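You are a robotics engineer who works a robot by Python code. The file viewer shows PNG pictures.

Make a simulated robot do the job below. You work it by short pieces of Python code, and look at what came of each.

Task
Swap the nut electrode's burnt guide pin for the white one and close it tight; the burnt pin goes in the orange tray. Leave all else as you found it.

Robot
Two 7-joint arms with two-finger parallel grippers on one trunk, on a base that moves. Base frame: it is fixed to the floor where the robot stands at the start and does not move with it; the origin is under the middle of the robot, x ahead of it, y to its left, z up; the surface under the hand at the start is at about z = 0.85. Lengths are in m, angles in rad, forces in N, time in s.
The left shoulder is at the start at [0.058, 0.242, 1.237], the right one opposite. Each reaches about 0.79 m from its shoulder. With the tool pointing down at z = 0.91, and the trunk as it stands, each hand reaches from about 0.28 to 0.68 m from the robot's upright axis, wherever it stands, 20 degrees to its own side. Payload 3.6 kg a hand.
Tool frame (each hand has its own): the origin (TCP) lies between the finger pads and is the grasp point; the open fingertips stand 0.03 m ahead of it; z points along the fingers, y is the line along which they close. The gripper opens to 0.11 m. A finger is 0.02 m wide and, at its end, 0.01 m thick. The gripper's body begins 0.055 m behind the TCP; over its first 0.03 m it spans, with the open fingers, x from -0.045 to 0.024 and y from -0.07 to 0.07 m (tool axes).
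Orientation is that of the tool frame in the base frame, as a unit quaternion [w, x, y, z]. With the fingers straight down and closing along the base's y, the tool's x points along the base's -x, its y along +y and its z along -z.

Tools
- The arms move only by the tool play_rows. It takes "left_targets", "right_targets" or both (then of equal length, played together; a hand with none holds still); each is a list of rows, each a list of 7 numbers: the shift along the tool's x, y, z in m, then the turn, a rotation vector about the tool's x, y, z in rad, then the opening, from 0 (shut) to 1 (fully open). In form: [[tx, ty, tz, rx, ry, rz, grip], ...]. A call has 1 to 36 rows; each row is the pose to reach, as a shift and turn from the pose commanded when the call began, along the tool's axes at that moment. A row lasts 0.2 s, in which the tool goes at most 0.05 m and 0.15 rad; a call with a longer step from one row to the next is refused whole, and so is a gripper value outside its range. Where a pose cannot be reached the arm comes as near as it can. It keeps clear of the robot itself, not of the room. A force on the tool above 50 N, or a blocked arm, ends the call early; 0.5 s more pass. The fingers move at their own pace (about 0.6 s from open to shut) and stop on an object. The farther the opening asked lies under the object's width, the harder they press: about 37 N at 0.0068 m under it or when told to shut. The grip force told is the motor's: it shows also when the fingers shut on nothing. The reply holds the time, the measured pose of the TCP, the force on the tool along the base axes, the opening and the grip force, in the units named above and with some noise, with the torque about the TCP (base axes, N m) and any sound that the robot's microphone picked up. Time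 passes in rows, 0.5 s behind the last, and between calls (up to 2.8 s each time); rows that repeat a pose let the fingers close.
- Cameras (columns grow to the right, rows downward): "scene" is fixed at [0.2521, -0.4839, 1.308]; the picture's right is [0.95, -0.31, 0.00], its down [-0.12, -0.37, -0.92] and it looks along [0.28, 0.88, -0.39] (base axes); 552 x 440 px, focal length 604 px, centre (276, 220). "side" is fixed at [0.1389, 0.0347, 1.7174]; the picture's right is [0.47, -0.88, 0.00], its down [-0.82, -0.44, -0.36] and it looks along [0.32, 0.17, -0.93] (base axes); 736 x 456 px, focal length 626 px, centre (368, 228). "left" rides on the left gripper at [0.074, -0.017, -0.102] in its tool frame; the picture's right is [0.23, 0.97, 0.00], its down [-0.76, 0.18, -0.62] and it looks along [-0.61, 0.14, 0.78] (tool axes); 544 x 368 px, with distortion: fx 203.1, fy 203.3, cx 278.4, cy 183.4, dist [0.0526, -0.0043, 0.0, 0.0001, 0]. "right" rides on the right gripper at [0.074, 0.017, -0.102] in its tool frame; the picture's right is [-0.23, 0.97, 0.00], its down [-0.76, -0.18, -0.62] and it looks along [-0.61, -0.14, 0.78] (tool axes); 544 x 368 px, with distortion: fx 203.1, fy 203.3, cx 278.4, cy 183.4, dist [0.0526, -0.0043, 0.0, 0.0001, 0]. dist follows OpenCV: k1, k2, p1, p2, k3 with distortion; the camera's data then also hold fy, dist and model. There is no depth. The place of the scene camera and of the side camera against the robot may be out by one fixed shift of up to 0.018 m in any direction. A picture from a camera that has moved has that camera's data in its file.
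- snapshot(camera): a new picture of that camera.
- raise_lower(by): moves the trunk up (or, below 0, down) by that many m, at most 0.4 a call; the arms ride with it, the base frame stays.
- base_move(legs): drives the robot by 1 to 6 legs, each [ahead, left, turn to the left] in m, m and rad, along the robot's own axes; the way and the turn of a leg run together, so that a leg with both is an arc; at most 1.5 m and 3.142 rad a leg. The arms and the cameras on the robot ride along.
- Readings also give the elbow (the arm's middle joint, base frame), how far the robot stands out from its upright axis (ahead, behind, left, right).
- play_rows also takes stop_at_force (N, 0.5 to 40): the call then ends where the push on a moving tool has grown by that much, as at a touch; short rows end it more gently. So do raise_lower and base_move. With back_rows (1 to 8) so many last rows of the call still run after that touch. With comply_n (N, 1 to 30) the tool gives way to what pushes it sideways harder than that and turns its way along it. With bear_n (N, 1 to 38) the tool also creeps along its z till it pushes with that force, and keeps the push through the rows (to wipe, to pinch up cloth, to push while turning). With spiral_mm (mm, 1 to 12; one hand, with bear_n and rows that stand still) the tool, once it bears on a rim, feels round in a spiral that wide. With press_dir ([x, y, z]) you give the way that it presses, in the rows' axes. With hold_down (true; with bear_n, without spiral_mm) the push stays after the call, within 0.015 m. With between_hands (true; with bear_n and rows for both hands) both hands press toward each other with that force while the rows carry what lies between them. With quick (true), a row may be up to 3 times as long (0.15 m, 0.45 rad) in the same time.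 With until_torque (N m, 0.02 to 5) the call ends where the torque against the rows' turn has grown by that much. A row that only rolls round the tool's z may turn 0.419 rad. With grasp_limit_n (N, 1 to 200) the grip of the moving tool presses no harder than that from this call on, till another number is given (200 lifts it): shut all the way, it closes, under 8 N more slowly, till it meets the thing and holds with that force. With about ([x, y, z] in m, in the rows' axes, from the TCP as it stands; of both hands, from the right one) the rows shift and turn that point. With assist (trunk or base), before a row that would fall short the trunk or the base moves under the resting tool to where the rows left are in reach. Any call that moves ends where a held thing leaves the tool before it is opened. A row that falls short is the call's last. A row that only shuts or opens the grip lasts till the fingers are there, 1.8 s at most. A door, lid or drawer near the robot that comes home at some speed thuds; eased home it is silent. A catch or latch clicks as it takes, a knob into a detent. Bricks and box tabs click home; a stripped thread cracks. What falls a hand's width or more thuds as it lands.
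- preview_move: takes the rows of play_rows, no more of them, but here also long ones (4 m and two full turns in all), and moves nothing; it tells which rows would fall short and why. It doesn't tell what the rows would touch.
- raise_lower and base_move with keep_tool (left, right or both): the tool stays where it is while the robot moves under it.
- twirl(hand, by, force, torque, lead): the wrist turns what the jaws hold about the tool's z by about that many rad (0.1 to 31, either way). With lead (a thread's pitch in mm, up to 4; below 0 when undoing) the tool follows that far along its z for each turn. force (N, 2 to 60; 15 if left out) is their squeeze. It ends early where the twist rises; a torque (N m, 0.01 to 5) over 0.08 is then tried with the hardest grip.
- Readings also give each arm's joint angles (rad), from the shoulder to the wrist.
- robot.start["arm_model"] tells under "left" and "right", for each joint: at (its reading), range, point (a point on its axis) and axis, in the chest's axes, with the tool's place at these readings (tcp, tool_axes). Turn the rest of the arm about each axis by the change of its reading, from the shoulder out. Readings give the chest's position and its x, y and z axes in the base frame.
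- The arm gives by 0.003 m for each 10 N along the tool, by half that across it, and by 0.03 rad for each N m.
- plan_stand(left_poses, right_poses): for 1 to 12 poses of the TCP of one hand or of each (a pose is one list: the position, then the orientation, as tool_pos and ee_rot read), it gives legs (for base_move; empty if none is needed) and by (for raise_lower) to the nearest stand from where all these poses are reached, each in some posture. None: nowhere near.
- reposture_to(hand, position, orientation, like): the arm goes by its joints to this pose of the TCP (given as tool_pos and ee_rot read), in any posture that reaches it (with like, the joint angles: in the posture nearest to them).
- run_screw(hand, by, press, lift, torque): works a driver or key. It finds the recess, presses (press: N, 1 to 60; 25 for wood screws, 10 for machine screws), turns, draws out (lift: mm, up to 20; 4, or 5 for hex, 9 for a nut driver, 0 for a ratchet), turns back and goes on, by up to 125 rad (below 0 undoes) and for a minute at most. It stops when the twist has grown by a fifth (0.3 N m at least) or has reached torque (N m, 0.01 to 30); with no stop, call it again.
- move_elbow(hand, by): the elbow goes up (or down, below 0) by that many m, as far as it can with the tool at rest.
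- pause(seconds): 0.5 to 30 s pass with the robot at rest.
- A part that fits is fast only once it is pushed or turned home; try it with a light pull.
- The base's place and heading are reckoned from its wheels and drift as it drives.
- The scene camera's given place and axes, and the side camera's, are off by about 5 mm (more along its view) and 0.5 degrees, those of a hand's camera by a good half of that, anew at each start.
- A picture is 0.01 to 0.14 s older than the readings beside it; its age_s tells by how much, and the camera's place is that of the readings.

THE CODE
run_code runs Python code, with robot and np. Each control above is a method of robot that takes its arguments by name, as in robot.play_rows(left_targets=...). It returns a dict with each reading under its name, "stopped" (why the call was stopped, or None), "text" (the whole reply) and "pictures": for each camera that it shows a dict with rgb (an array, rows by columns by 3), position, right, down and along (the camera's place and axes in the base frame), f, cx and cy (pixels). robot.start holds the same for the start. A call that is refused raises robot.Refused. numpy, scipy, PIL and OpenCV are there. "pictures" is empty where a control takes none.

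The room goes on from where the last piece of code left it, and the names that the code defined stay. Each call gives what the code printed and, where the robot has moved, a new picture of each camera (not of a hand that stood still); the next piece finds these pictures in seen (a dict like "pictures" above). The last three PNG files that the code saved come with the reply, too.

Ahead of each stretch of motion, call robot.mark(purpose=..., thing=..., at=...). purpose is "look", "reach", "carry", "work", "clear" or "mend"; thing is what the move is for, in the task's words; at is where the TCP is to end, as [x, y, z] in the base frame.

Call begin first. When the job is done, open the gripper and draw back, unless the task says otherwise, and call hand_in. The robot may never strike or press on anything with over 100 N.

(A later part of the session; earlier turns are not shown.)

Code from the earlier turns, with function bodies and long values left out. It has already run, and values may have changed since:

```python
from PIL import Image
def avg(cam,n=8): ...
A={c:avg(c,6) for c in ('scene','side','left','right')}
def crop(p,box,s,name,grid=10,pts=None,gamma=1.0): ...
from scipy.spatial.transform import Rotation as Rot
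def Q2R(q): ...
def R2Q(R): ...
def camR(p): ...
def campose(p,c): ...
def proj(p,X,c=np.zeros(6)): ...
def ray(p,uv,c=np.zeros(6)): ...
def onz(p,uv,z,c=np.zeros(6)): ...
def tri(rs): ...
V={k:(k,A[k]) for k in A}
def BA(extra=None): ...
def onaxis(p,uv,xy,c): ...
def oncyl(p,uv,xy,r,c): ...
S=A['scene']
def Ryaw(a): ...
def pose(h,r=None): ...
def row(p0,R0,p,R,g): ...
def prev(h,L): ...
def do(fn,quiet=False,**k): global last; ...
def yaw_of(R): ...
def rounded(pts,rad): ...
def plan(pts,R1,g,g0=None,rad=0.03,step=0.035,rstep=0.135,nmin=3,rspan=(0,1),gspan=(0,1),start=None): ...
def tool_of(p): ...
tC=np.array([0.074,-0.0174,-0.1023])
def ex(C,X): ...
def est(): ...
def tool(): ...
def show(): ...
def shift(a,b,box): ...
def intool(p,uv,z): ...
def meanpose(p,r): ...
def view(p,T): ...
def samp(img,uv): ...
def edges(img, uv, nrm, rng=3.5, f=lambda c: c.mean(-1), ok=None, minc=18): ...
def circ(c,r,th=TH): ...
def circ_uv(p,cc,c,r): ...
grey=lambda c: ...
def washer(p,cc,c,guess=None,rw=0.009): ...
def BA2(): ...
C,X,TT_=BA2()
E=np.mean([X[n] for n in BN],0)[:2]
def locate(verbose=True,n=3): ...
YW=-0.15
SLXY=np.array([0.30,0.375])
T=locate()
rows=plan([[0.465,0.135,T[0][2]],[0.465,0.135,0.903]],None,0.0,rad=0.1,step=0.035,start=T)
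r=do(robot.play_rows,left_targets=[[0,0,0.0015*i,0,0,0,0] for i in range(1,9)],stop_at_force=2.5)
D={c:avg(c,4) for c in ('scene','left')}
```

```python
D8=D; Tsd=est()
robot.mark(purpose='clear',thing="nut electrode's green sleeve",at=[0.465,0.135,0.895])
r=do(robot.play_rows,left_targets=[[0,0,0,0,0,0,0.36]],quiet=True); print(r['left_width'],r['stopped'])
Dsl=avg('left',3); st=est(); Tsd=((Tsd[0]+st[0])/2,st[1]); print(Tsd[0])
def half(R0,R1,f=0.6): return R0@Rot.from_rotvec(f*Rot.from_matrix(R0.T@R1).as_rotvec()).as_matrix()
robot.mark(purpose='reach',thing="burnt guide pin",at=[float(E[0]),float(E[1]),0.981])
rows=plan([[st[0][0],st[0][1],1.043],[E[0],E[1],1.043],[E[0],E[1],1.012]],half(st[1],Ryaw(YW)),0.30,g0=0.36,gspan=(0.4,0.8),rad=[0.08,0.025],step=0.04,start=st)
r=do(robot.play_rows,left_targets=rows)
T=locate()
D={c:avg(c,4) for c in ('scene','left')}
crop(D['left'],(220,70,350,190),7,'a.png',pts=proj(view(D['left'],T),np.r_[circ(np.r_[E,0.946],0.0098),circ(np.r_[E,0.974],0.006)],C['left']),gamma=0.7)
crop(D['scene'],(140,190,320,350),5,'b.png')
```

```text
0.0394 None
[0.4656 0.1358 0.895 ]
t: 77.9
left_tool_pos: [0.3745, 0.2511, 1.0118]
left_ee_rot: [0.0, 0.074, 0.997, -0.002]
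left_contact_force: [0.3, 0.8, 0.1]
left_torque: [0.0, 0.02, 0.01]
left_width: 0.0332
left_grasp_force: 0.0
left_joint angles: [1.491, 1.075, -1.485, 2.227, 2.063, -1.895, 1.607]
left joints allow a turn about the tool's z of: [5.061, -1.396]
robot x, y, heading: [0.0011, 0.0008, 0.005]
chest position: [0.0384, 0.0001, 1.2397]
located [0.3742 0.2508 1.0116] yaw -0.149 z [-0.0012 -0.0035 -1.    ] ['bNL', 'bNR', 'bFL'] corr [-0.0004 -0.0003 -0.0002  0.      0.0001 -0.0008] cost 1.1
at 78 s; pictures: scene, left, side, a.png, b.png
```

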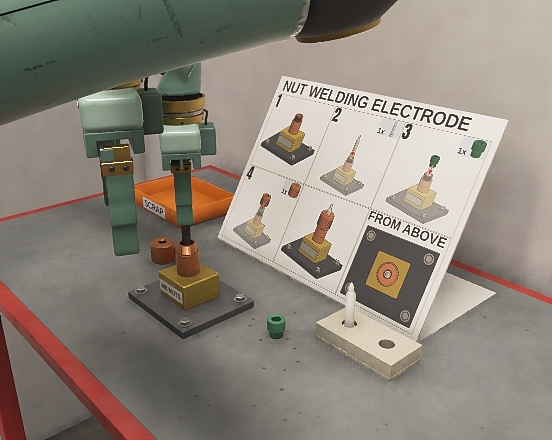

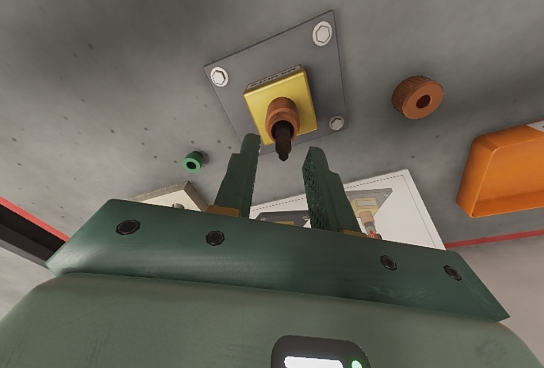

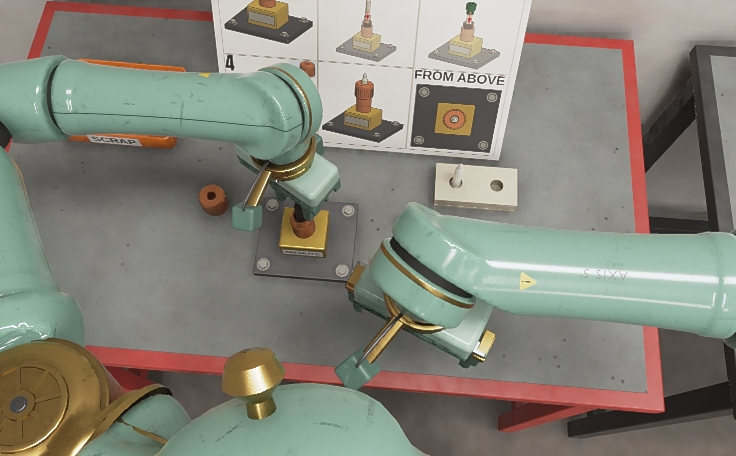

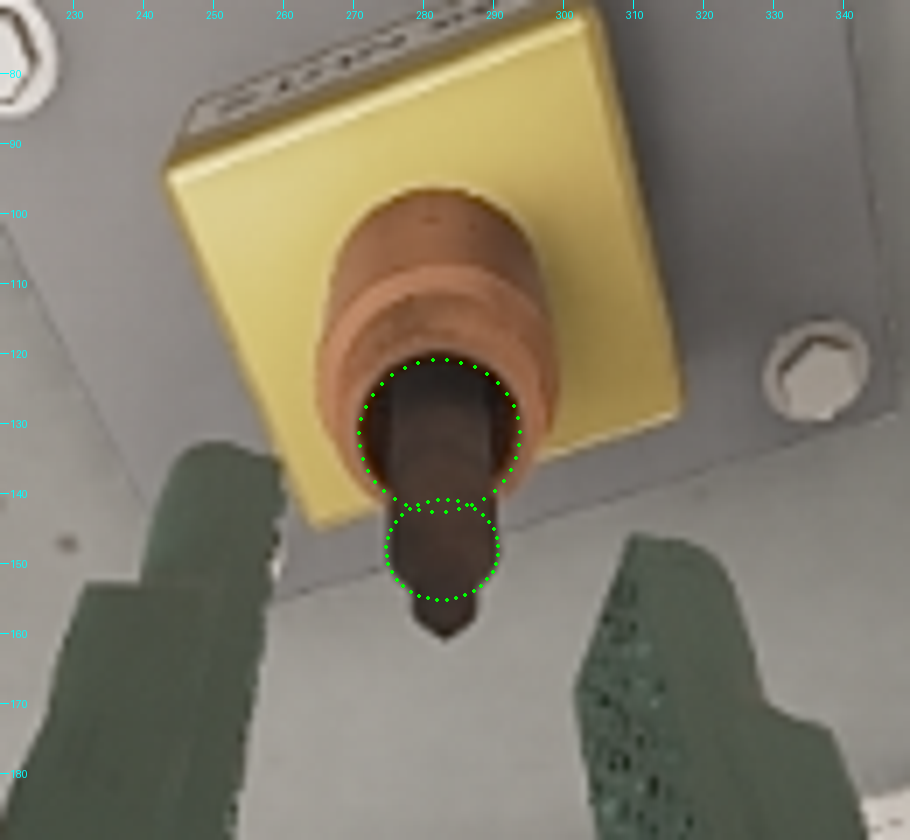

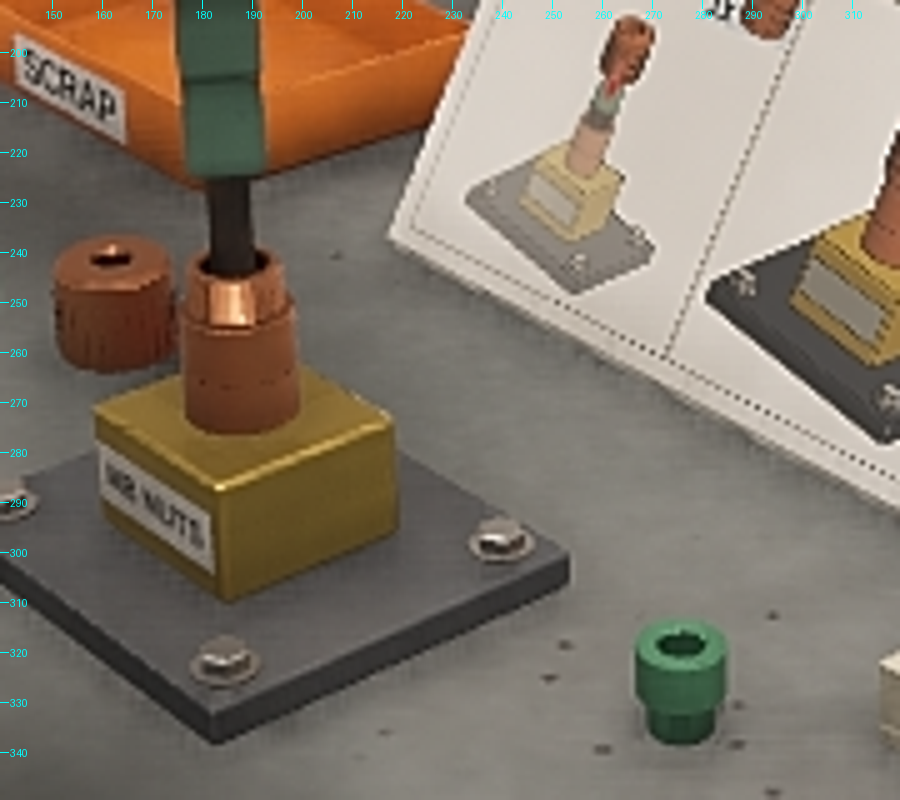

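```python
D9=D;T9=T
rows=plan([[E[0]-0.0002,E[1]-0.0002,0.981]],half(T[1],Ryaw(YW),0.4),0.22,g0=0.30,step=0.014,start=T)
rows.append(rows[-1][:6]+[0.0])
r=do(robot.play_rows,left_targets=rows,grasp_limit_n=16)
T=locate(); Tpin=T; Dpin=avg('left',3)
crop(Dpin,(220,90,350,220),6,'c.png',gamma=0.7)
assert 0.009<r['left_width']<0.0135 and np.linalg.norm(r['left_contact_force'])<8
robot.mark(purpose='carry',thing="burnt guide pin",at=[0.418,0.617,0.912])
rows=plan([T[0]+[0,0,0.05]],None,0.0,step=0.013,start=T)
r=do(robot.play_rows,left_targets=rows)
T=locate()
D={c:avg(c,5) for c in ('scene','left','side')}
crop(D['left'],(220,70,350,200),7,'a.png',gamma=0.7)
crop(D['scene'],(140,180,235,290),8,'b.png')
```

```text
t: 80.3
left_tool_pos: [0.3769, 0.2519, 0.9815]
left_ee_rot: [-0.002, 0.073, 0.997, -0.001]
left_contact_force: [0.6, 1.3, 1.9]
left_torque: [0.1, -0.03, 0.0]
left_width: 0.0111
left_grasp_force: 16.3
left_joint angles: [1.382, 1.063, -1.464, 2.203, 1.96, -1.859, 1.578]
left joints allow a turn about the tool's z of: [5.061, -1.396]
robot x, y, heading: [0.0011, 0.0008, 0.005]
chest position: [0.0384, 0.0002, 1.2394]
located [0.3751 0.2511 0.9814] yaw -0.148 z [-0.0048 -0.0022 -1.    ] ['bNL', 'bNR', 'bFL', 'bFR'] corr [-0.0015 -0.0001 -0.0003  0.0003  0.0003 -0.0012] cost 4.3
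t: 81.9
left_tool_pos: [0.3752, 0.2515, 1.0307]
left_ee_rot: [-0.002, 0.073, 0.997, -0.002]
left_contact_force: [0.1, 0.1, -0.8]
left_torque: [0.03, -0.02, 0.0]
left_width: 0.011
left_grasp_force: 16.0
left_joint angles: [1.52, 1.075, -1.449, 2.225, 2.149, -1.957, 1.635]
left joints allow a turn about the tool's z of: [5.061, -1.396]
robot x, y, heading: [0.0011, 0.0008, 0.005]
chest position: [0.0386, 0.0, 1.2394]
located [0.3751 0.2513 1.0309] yaw -0.148 z [-0.0045 -0.0039 -1.    ] ['bNL', 'bNR', 'bFL', 'bFR'] corr [-0.0007  0.0004  0.      0.0002  0.0002 -0.0008] cost 2.7
at 82 s; pictures: scene, left, side, c.png, a.png, b.png
```

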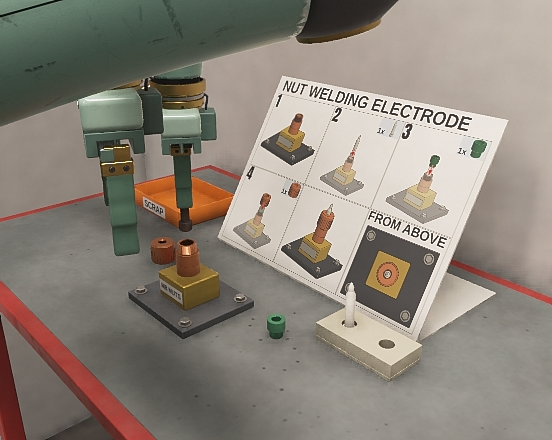

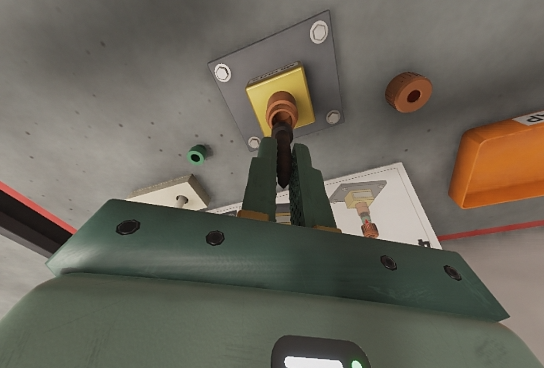

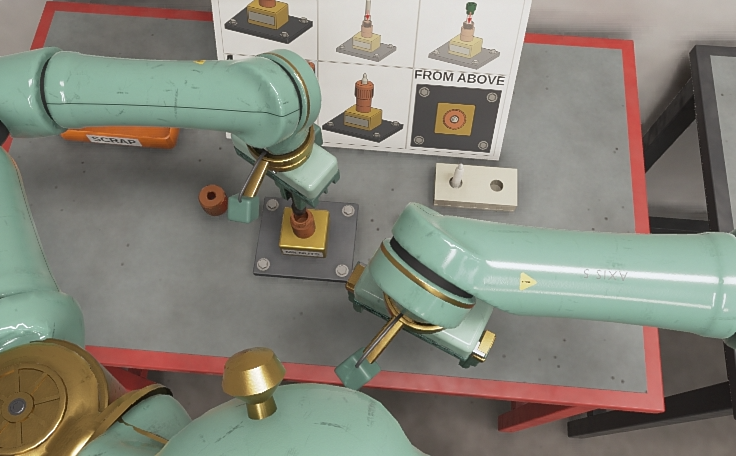

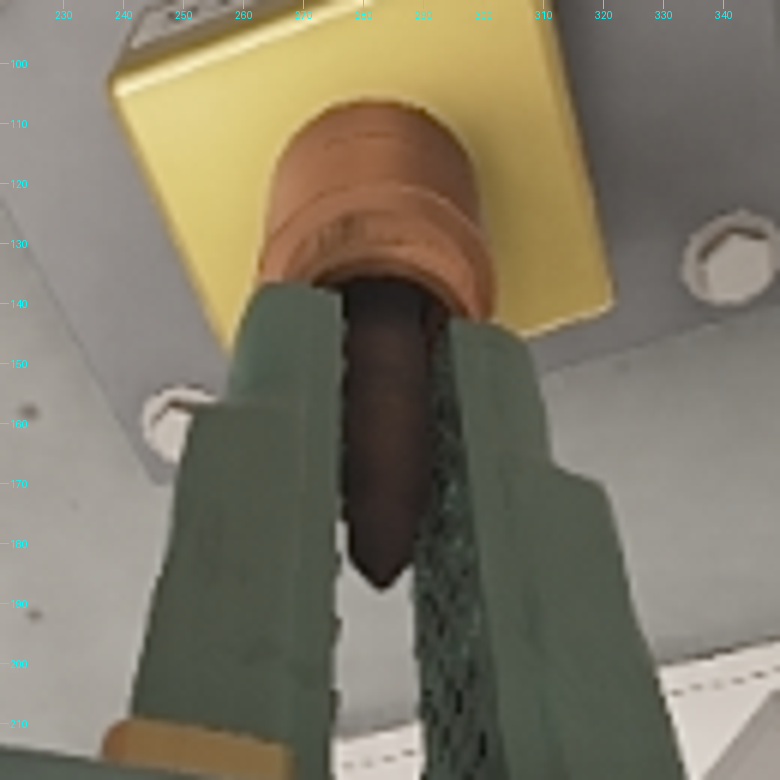

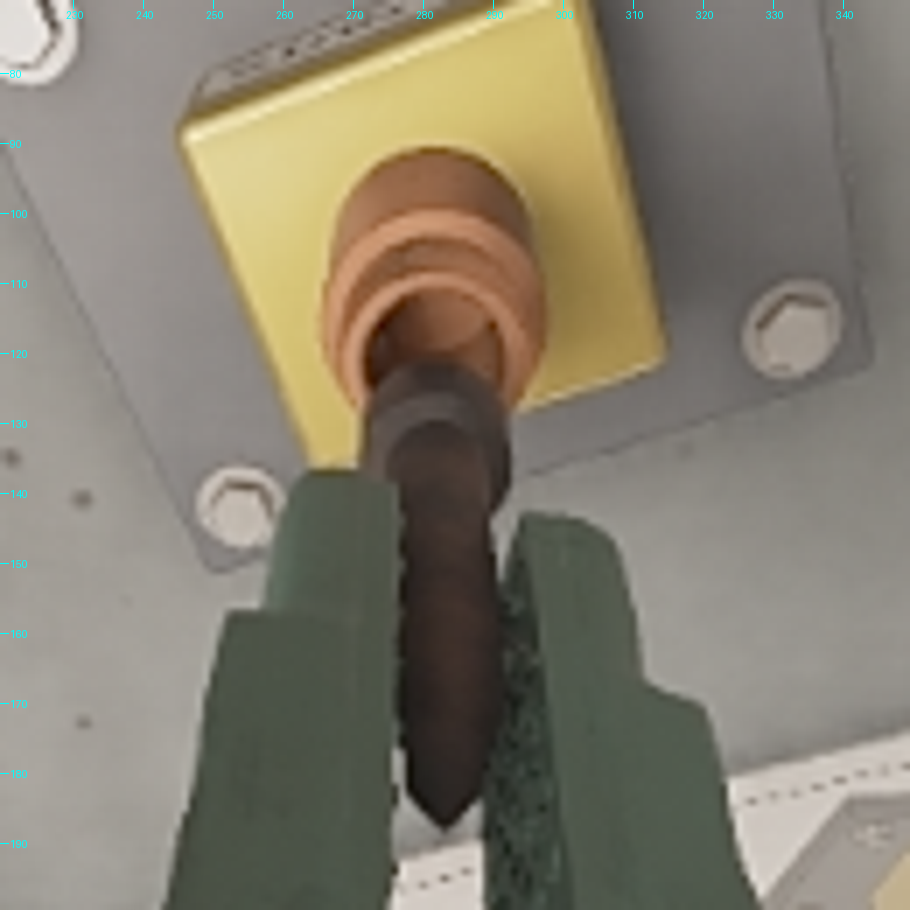

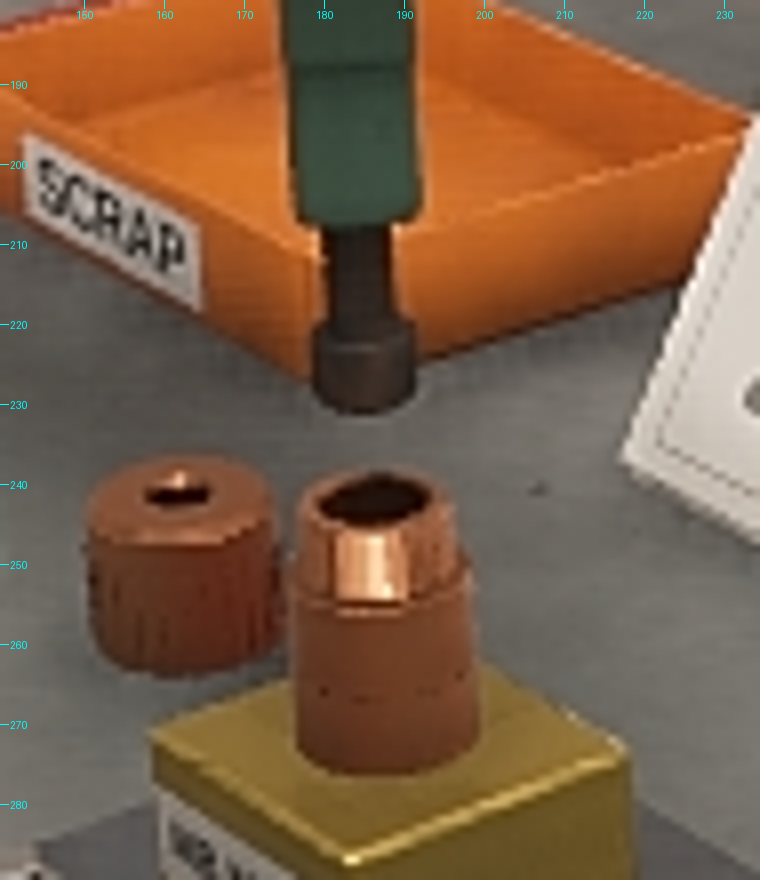

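```python
D10=D;T10=T
Lp=T[0][2]-oncyl(S,(185.2,231.2),E,0.0085,C['scene'])[2];print('pin end below TCP',Lp)
trNR=tri([ray(S,(180,212),C['scene']),ray(V['left'][1],(349,149.5),C['left'])]);print(trNR)
TRs=np.array([onz(A['side'],uv,trNR[2],C['side']) for uv in((74,58),(190,67),(178,138),(52,130))]);print(TRs,TRs.mean(0))
TRl=np.array([onz(V['left'][1],uv,trNR[2],C['left']) for uv in((349,149.5),(445,134),(428,184),(347,194))]);print(TRl.mean(0))
tc=(TRs.mean(0)+TRl.mean(0))/2
tilt=0.72
Rt=Ryaw(YW)@Rot.from_rotvec([0,-tilt,0]).as_matrix(); print(Rt[:,2])
hd=Rt[:,2].copy();hd[2]=0;hd/=np.linalg.norm(hd)
foot=np.r_[tc[:2],0.854+0.009*np.sin(tilt)+0.006]+hd*0.03
Pt=foot-Rt[:,2]*Lp; print(foot,Pt,'cam',Pt+Rt@tC)
rows=plan([[Pt[0]-0.01,Pt[1],1.03],Pt],Rt,0.0,rad=0.11,step=0.045,rspan=(0.2,0.95),start=T)
print(len(rows),robot.preview_move(left_targets=rows)['text'])
for rw in rows:
    R_=T[1]@Rot.from_rotvec(rw[3:6]).as_matrix(); p_=T[0]+T[1]@rw[:3]; print(p_,p_+R_[:,2]*Lp,p_+R_@tC)
```

```text
pin end below TCP 0.06618758909339051
[0.4079 0.5065 0.885 ]
[[0.455  0.7196 0.885 ]
 [0.5277 0.5491 0.885 ]
 [0.4139 0.4936 0.885 ]
 [0.3355 0.6679 0.885 ]] [0.433  0.6076 0.885 ]
[0.4302 0.6136 0.885 ]
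[ 0.652  -0.0985 -0.7518]
[0.4613 0.6061 0.8659] [0.4181 0.6126 0.9157] cam [0.2938 0.6138 0.9438]
14 every row is in reach
[0.3756 0.2566 1.0309] [0.3753 0.2564 0.9647] [0.3003 0.2507 1.1336]
[0.377  0.2725 1.0309] [0.3767 0.2722 0.9647] [0.3017 0.2666 1.1335]
[0.3794 0.2989 1.0308] [0.3792 0.2986 0.9646] [0.304  0.293  1.1334]
[0.3828 0.3358 1.0307] [0.3849 0.3352 0.9645] [0.3038 0.3305 1.1306]
[0.3869 0.38   1.0306] [0.394  0.3786 0.9648] [0.3004 0.3757 1.1242]
[0.3909 0.4243 1.0305] [0.4034 0.4222 0.9655] [0.2972 0.4211 1.1169]
[0.395  0.4687 1.0304] [0.4126 0.4658 0.9666] [0.2947 0.4664 1.109 ]
[0.3991 0.513  1.0299] [0.4217 0.5095 0.9678] [0.2928 0.5116 1.1002]
[0.4037 0.5563 1.0213] [0.4313 0.552  0.9613] [0.2922 0.5556 1.083 ]
[0.4092 0.5913 0.9956] [0.4415 0.5864 0.9381] [0.293  0.5913 1.0481]
[0.4135 0.6075 0.9628] [0.4503 0.6018 0.908 ] [0.2936 0.608  1.0057]
[0.4162 0.6119 0.9368] [0.4572 0.6057 0.8852] [0.2932 0.6129 0.9702]
[0.4177 0.6126 0.921 ] [0.4607 0.6061 0.8711] [0.2934 0.6138 0.9494]
[0.4181 0.6126 0.9157] [0.4613 0.6061 0.8659] [0.2938 0.6138 0.9438]
at 82 s; pictures: scene, side
```

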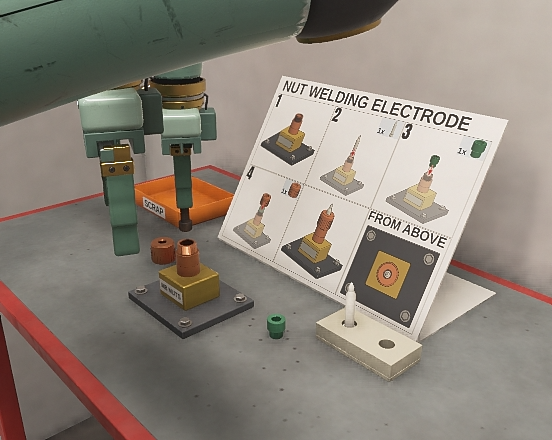

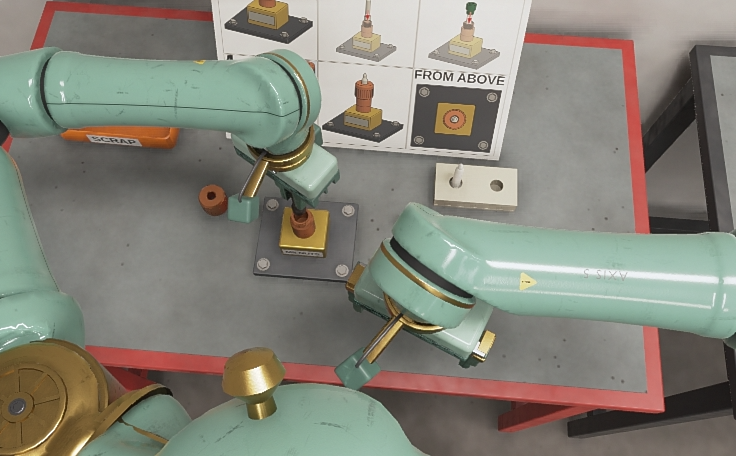

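```python
Pt=Pt-[0,0,0.003]
rows=plan([[Pt[0]-0.01,Pt[1],1.03],Pt],Rt,0.0,rad=0.11,step=0.045,rspan=(0.2,0.95),start=T)
r=do(robot.play_rows,left_targets=rows); print(r['left_elbow'])
D={c:avg(c,3) for c in ('scene','left','side')}
crop(D['scene'],(120,140,250,240),7,'b.png')
crop(D['side'],(30,40,210,170),5,'c.png')
```

```text
t: 85.7
left_tool_pos: [0.4198, 0.6128, 0.9135]
left_ee_rot: [0.353, 0.074, 0.932, -0.025]
left_contact_force: [-0.5, 0.0, 0.2]
left_torque: [-0.05, -0.01, -0.02]
left_width: 0.011
left_grasp_force: 16.1
left_joint angles: [1.229, 1.606, -1.763, 1.436, 2.559, -0.394, -0.925]
left joints allow a turn about the tool's z of: [2.094, -3.84]
robot x, y, heading: [0.0011, 0.0008, 0.005]
chest position: [0.0386, 0.0002, 1.2394]
[0.0675, 0.5546, 1.2255]
at 86 s; pictures: scene, left, side, b.png, c.png
```

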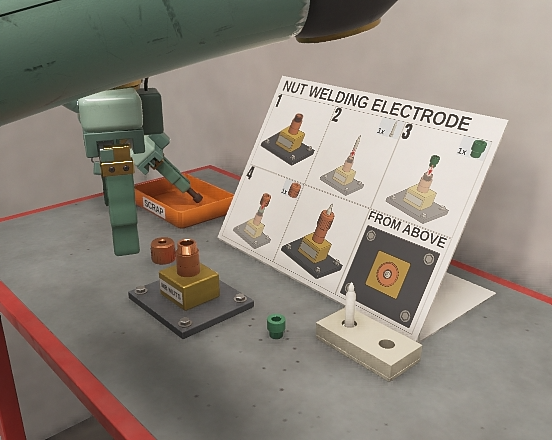

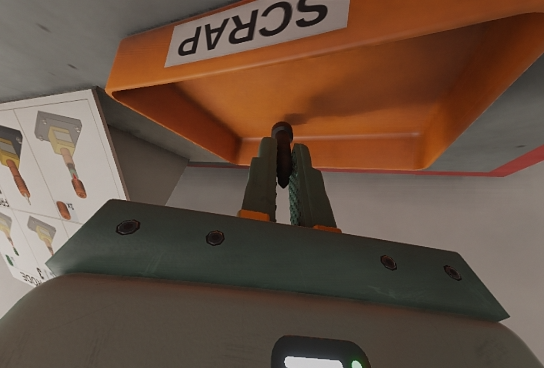

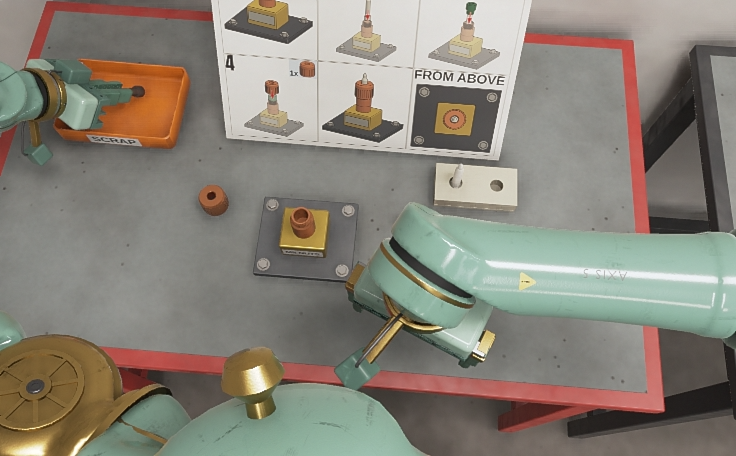

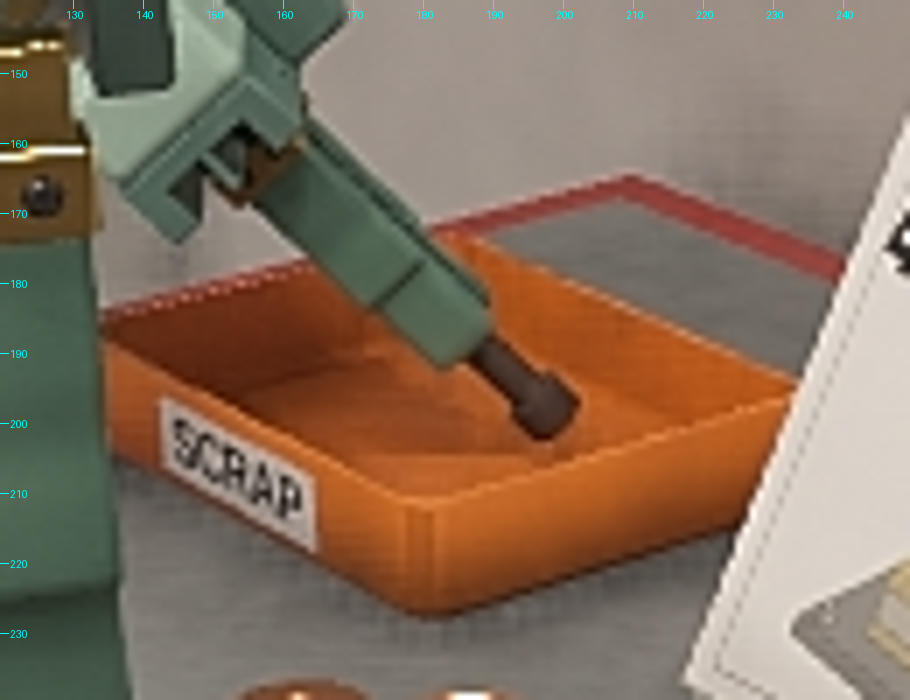

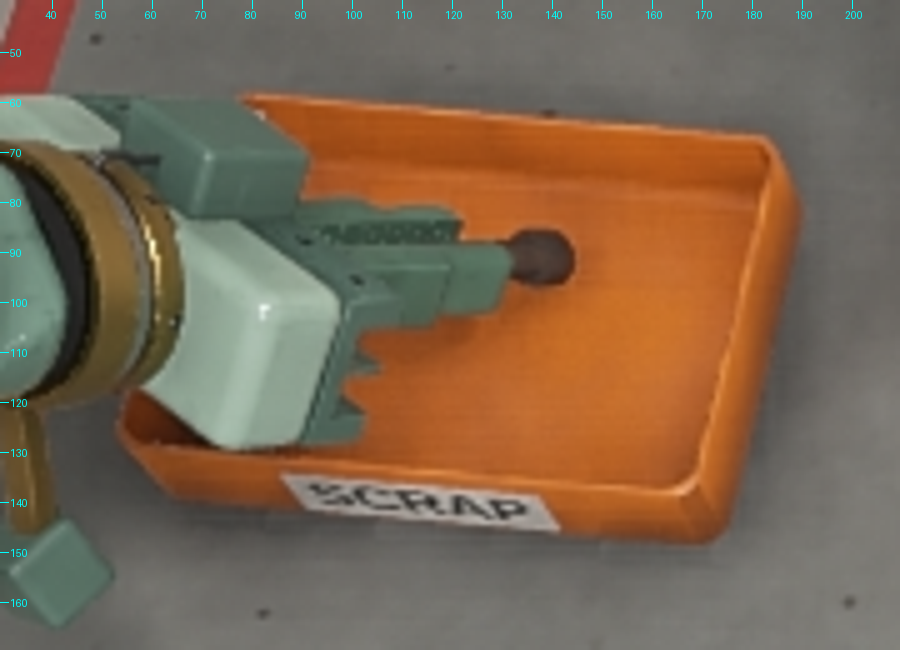

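```python
robot.mark(purpose='clear',thing="burnt guide pin",at=[float(v) for v in Pt])
r=do(robot.play_rows,left_targets=[[0,0,0,0,0,0,0.30]])
crop(avg('left',2),(120,20,440,240),3,'c.png')
W=(X['h1'][:2]+X['wtip'][:2])/2
st=est()
robot.mark(purpose='reach',thing="white guide pin",at=[float(W[0]),float(W[1]),0.924])
rows=plan([[0.408,0.612,1.02],[0.41,0.38,1.02],[W[0],W[1],1.01],[W[0],W[1],0.958]],Ryaw(YW),0.30,rad=[0.09,0.1,0.045],step=0.047,rspan=(0.05,0.6),start=st)
pv=robot.preview_move(left_targets=rows)['text'];print(len(rows),pv)
```

```text
t: 86.4
left_tool_pos: [0.4194, 0.6127, 0.9133]
left_ee_rot: [0.354, 0.074, 0.932, -0.026]
left_contact_force: [0.1, 0.1, -0.8]
left_mean force: [0.4, -0.43, -0.35]
left_torque: [0.0, -0.01, -0.01]
left_width: 0.033
left_grasp_force: 0.0
left_joint angles: [1.227, 1.606, -1.763, 1.438, 2.56, -0.394, -0.925]
left joints allow a turn about the tool's z of: [2.094, -3.84]
robot x, y, heading: [0.0011, 0.0008, 0.005]
chest position: [0.0386, 0.0002, 1.2394]
20 every row is in reach
at 86 s; pictures: scene, left, side, c.png
```

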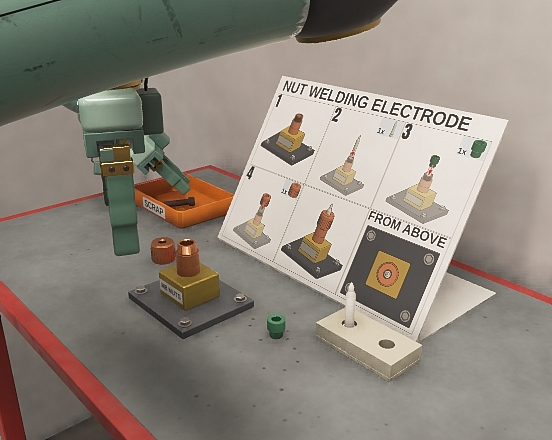

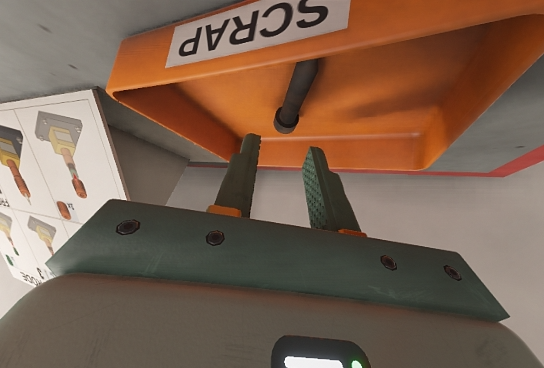

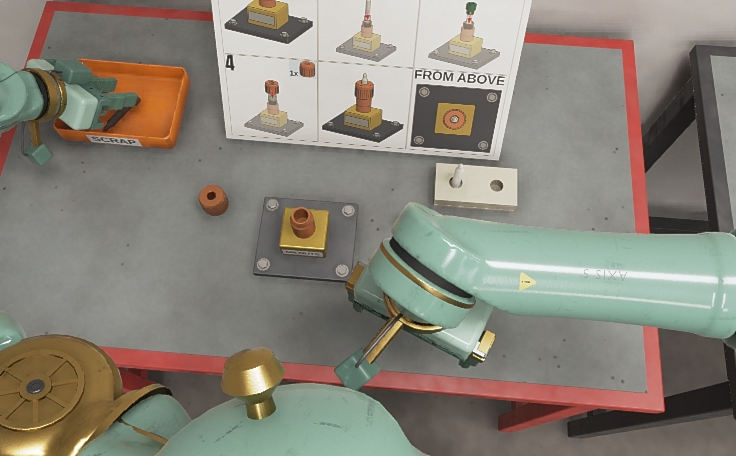

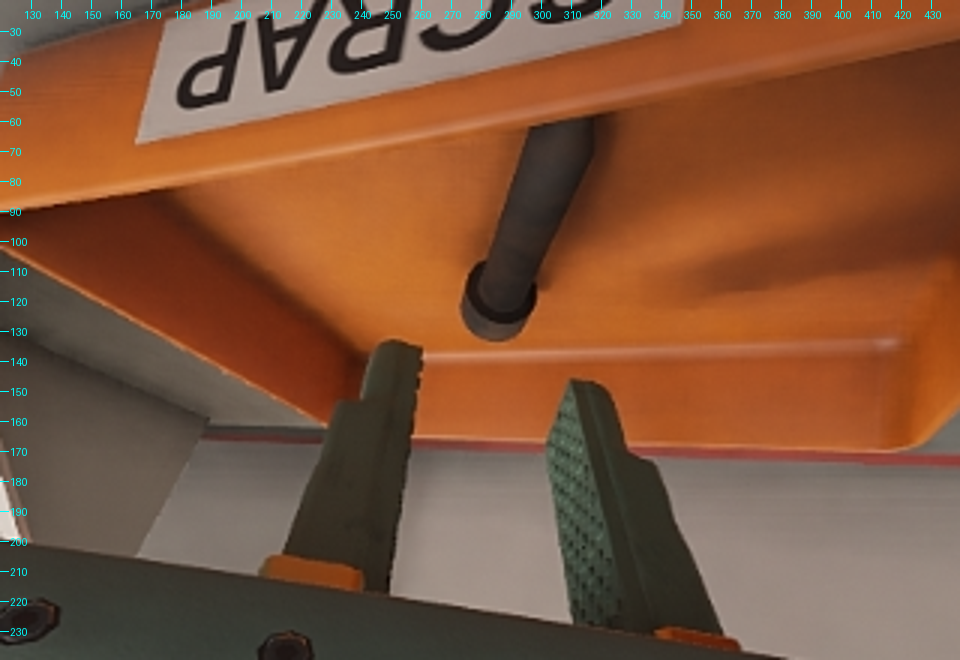

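```python
r=do(robot.play_rows,left_targets=rows);print(r['left_elbow'])
T=locate()
D={c:avg(c,4) for c in ('scene','left')}
pts=np.r_[circ(X['h1'],0.0098),circ(X['h2'],0.0098),[X[n] for n in ('kNL','kNR','kFL','kFR','wtip')]]
crop(D['left'],(170,70,370,200),6,'a.png',pts=proj(view(D['left'],T),pts,C['left']))
crop(D['scene'],(305,230,405,350),8,'b.png')
```

```text
t: 91.5
left_tool_pos: [0.5522, 0.0993, 0.9584]
left_ee_rot: [-0.001, 0.073, 0.997, -0.001]
left_contact_force: [-0.2, 0.0, 0.3]
left_torque: [-0.01, -0.03, -0.03]
left_width: 0.033
left_grasp_force: 0.0
left_joint angles: [1.464, 0.319, -1.511, 1.244, 1.953, -1.81, 1.349]
left joints allow a turn about the tool's z of: [4.363, -1.745]
robot x, y, heading: [0.0011, 0.0008, 0.005]
chest position: [0.0387, -0.0002, 1.2396]
[0.3554, 0.3156, 1.1742]
located [0.5532 0.0993 0.9584] yaw -0.145 z [-0.0026 -0.0024 -1.    ] [] corr [0. 0. 0. 0. 0. 0.] cost 0.0
at 92 s; pictures: scene, left, side, a.png, b.png
```

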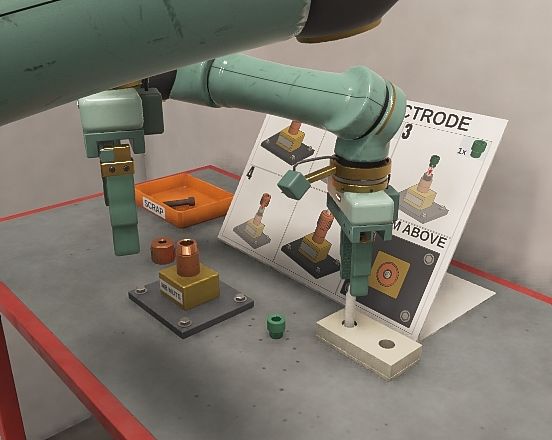

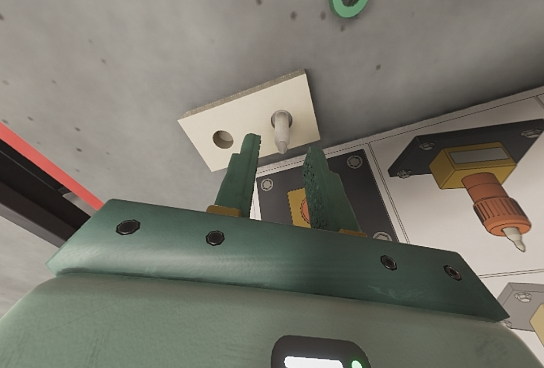

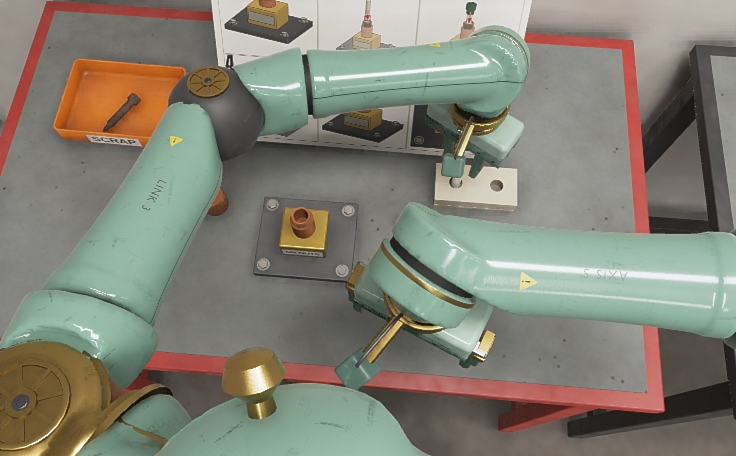

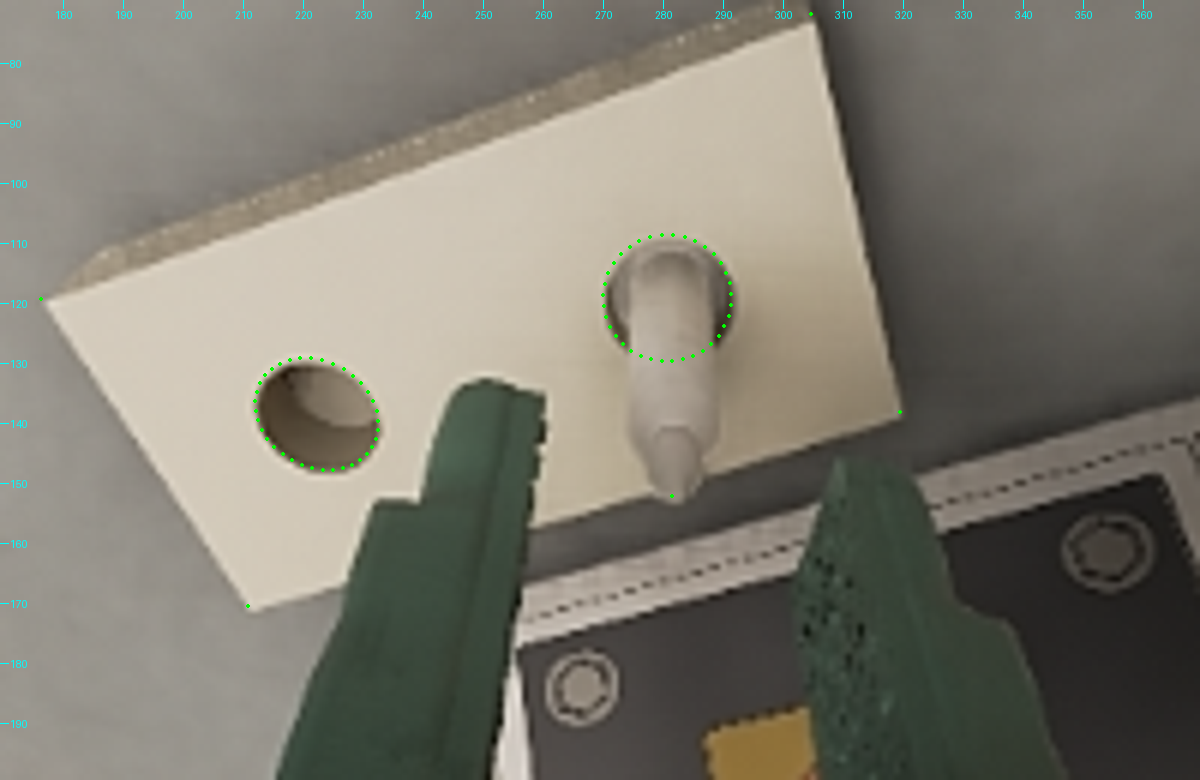

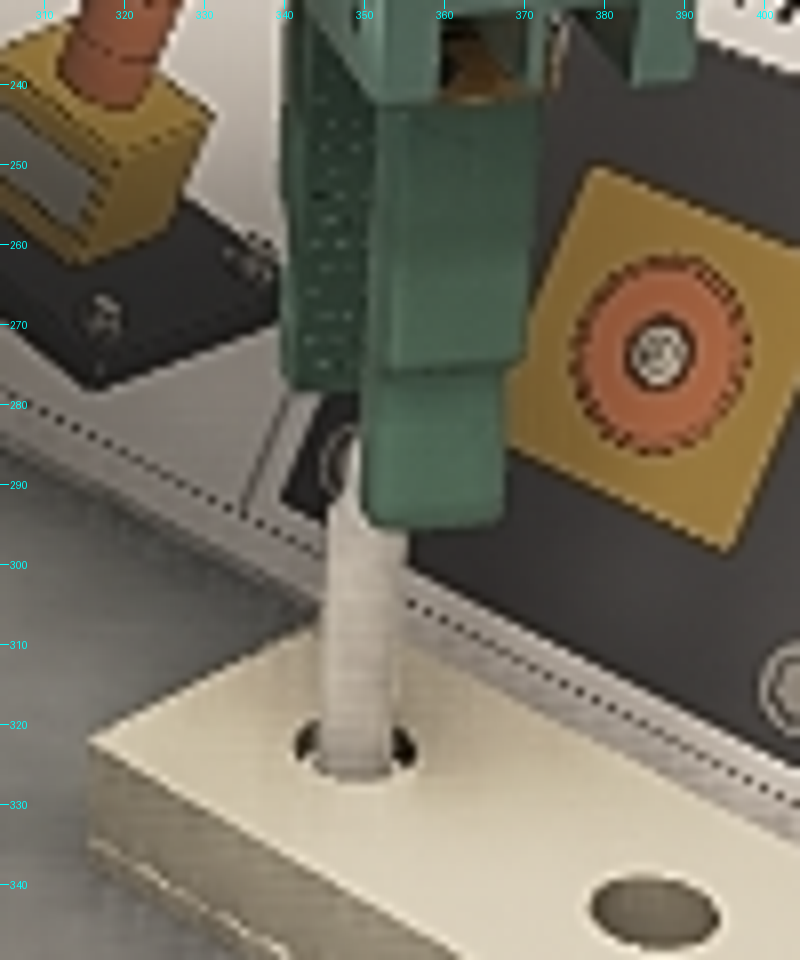

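```python
D11=D
q=onz(view(D['left'],T),(281.0,119.8),X['h1'][2],C['left']); d=q-X['h1']; print(d)
T=(T[0]-d,T[1])
rows=plan([[W[0],W[1],0.924]],None,0.22,g0=0.30,step=0.014,start=T)
rows.append(rows[-1][:6]+[0.0])
r=do(robot.play_rows,left_targets=rows,grasp_limit_n=16)
T=est(); print(T[0]); Dw=avg('left',3)
crop(Dw,(220,90,350,220),6,'c.png')
assert 0.009<r['left_width']<0.0135 and np.linalg.norm(r['left_contact_force'])<6
robot.mark(purpose='carry',thing="white guide pin",at=[float(E[0]),float(E[1]),0.981])
rows=plan([T[0]+[0,0,0.036]],None,0.0,step=0.013,start=T)
r=do(robot.play_rows,left_targets=rows)
D={c:avg(c,4) for c in ('scene','left')}
crop(D['left'],(220,70,350,200),7,'a.png')
crop(D['scene'],(305,230,405,350),8,'b.png')
```

```text
[0.0002 0.0003 0.    ]
t: 93.9
left_tool_pos: [0.5491, 0.0998, 0.925]
left_ee_rot: [-0.002, 0.071, 0.997, -0.003]
left_contact_force: [-0.8, 0.3, -0.6]
left_torque: [0.0, -0.01, 0.02]
left_width: 0.0109
left_grasp_force: 16.0
left_joint angles: [1.401, 0.305, -1.515, 1.208, 1.878, -1.745, 1.302]
left joints allow a turn about the tool's z of: [4.363, -1.745]
robot x, y, heading: [0.0011, 0.0008, 0.005]
chest position: [0.0388, -0.0001, 1.2396]
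[0.5504 0.0987 0.925 ]
t: 95.2
left_tool_pos: [0.5502, 0.099, 0.9601]
left_ee_rot: [-0.002, 0.071, 0.997, -0.003]
left_contact_force: [0.7, 0.0, -1.0]
left_torque: [0.01, 0.02, 0.01]
left_width: 0.0108
left_grasp_force: 16.1
left_joint angles: [1.466, 0.326, -1.51, 1.26, 1.958, -1.817, 1.361]
left joints allow a turn about the tool's z of: [4.538, -1.745]
robot x, y, heading: [0.0011, 0.0008, 0.005]
chest position: [0.0387, -0.0001, 1.2396]
at 95 s; pictures: scene, left, side, c.png, a.png, b.png
```

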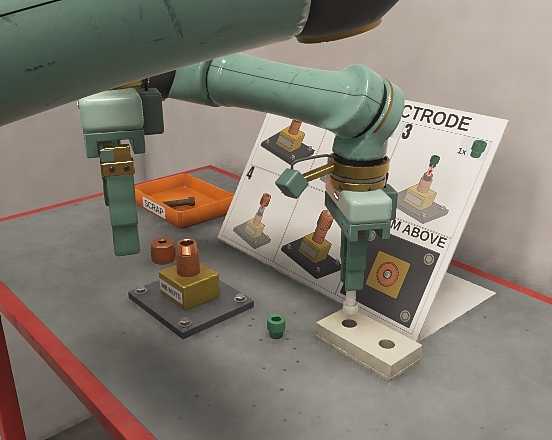

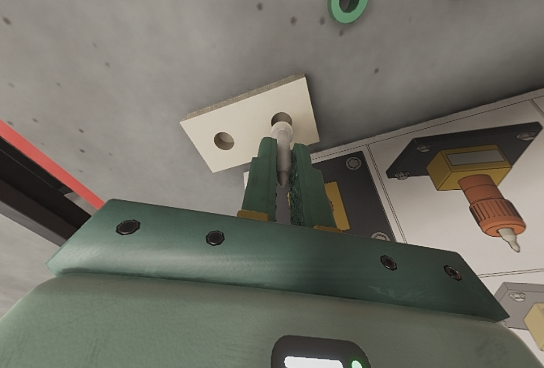

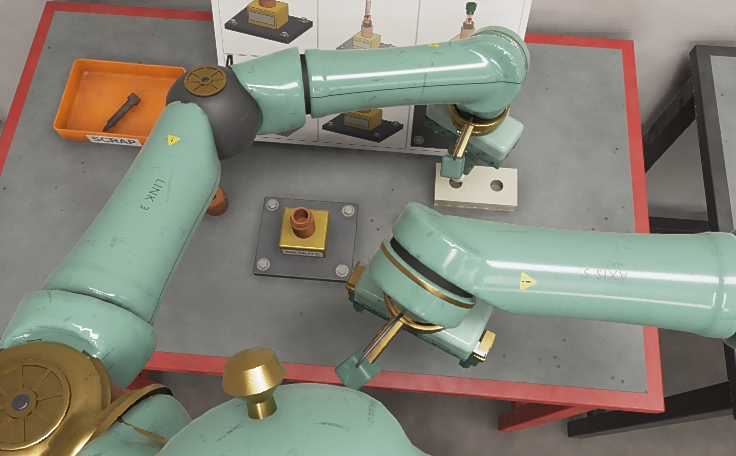

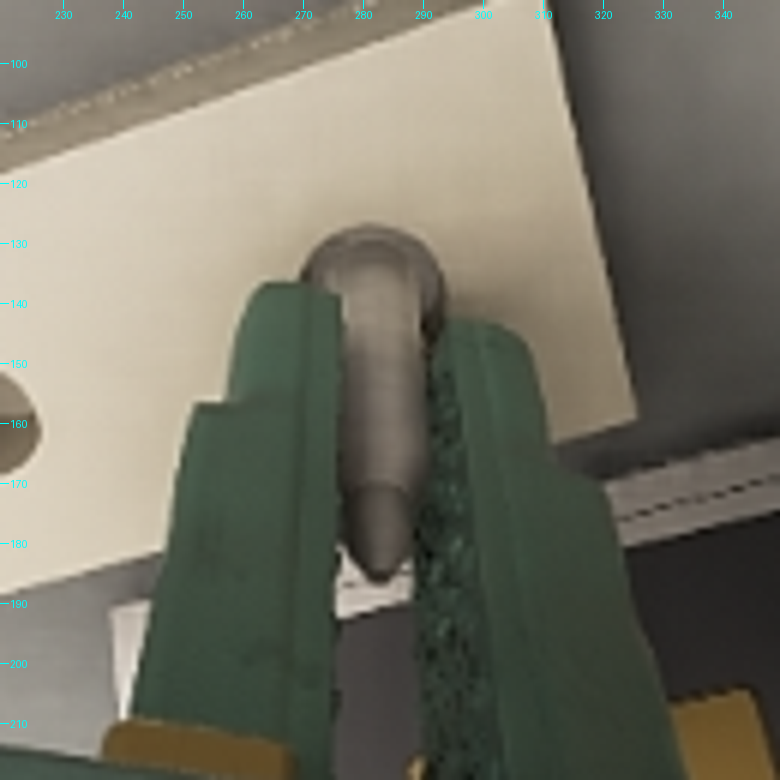

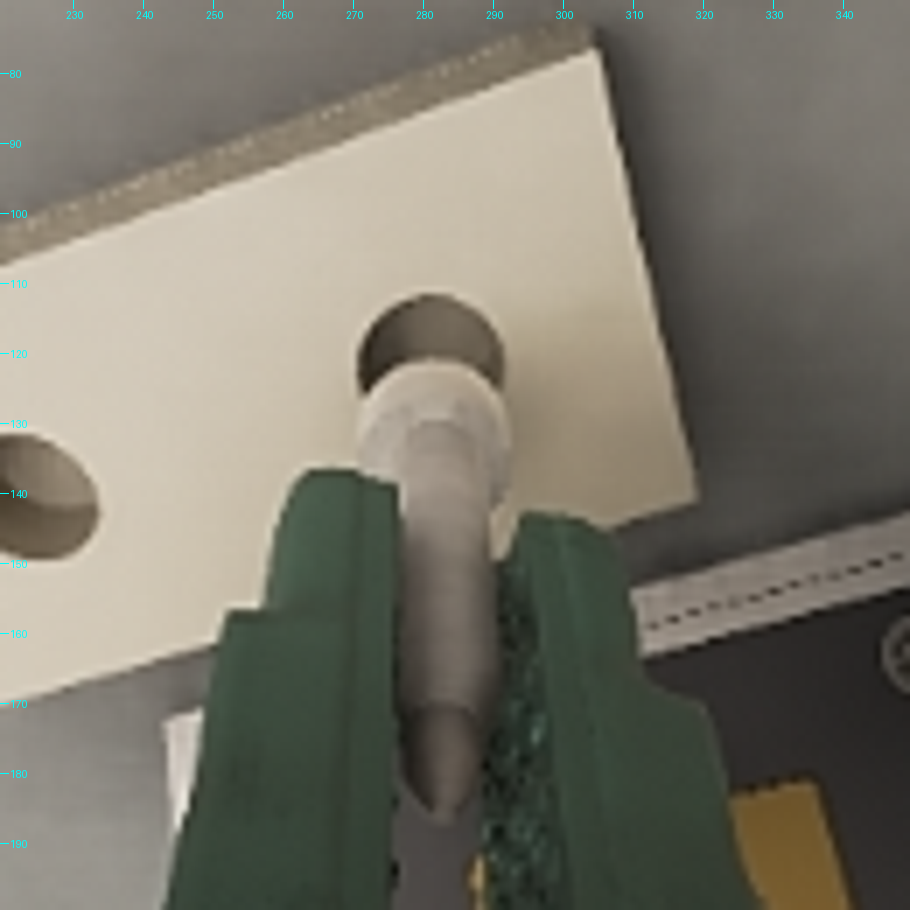

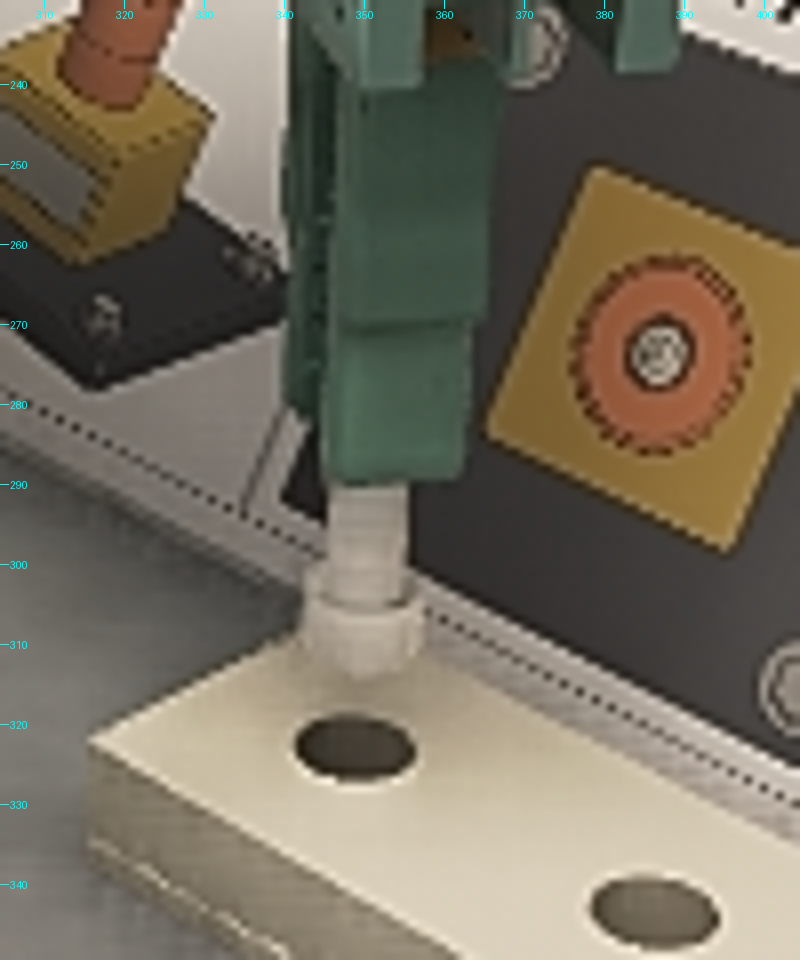

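```python
D12=D
st=est()
rows=plan([[st[0][0]-0.01,st[0][1]+0.01,1.045],[0.3755,0.2511,1.047],[0.3755,0.2511,1.029]],half(st[1],T10[1],0.6),0.0,rad=[0.08,0.02],step=0.035,start=st)
r=do(robot.play_rows,left_targets=rows)
T=locate(); print(T10[0],T10[1][:,2])
D={c:avg(c,6) for c in ('scene','left')}
def pair(p1,p2,box,s,name,gamma=0.8):
    crop(p1,box,s,'/tmp/1.png',gamma=gamma);crop(p2,box,s,'/tmp/2.png',gamma=gamma)
    Image.fromarray(np.hstack([np.array(Image.open('/tmp/1.png')),np.array(Image.open('/tmp/2.png'))])).save(name)
pair(D10['left'],D['left'],(252,85,312,195),9,'a.png')
pair(D10['scene'],D['scene'],(165,195,207,265),13,'b.png')
```

```text
t: 97.8
left_tool_pos: [0.3734, 0.254, 1.0298]
left_ee_rot: [-0.001, 0.076, 0.997, 0.001]
left_contact_force: [0.2, -0.5, 0.2]
left_torque: [-0.01, 0.0, 0.01]
left_width: 0.0108
left_grasp_force: 16.5
left_joint angles: [1.609, 1.084, -1.555, 2.234, 2.124, -1.892, 1.606]
left joints allow a turn about the tool's z of: [5.061, -1.396]
robot x, y, heading: [0.0011, 0.0008, 0.005]
chest position: [0.0386, 0.0, 1.2396]
located [0.3741 0.2525 1.0301] yaw -0.153 z [-0.0016  0.0016 -1.    ] ['bNL', 'bNR', 'bFL', 'bFR'] corr [ 0.0001 -0.0004  0.0004 -0.0001 -0.0002 -0.0001] cost 1.1
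[0.3751 0.2513 1.0309] [-0.0045 -0.0039 -1.    ]
at 98 s; pictures: scene, left, side, 1.png, 2.png, b.png
```

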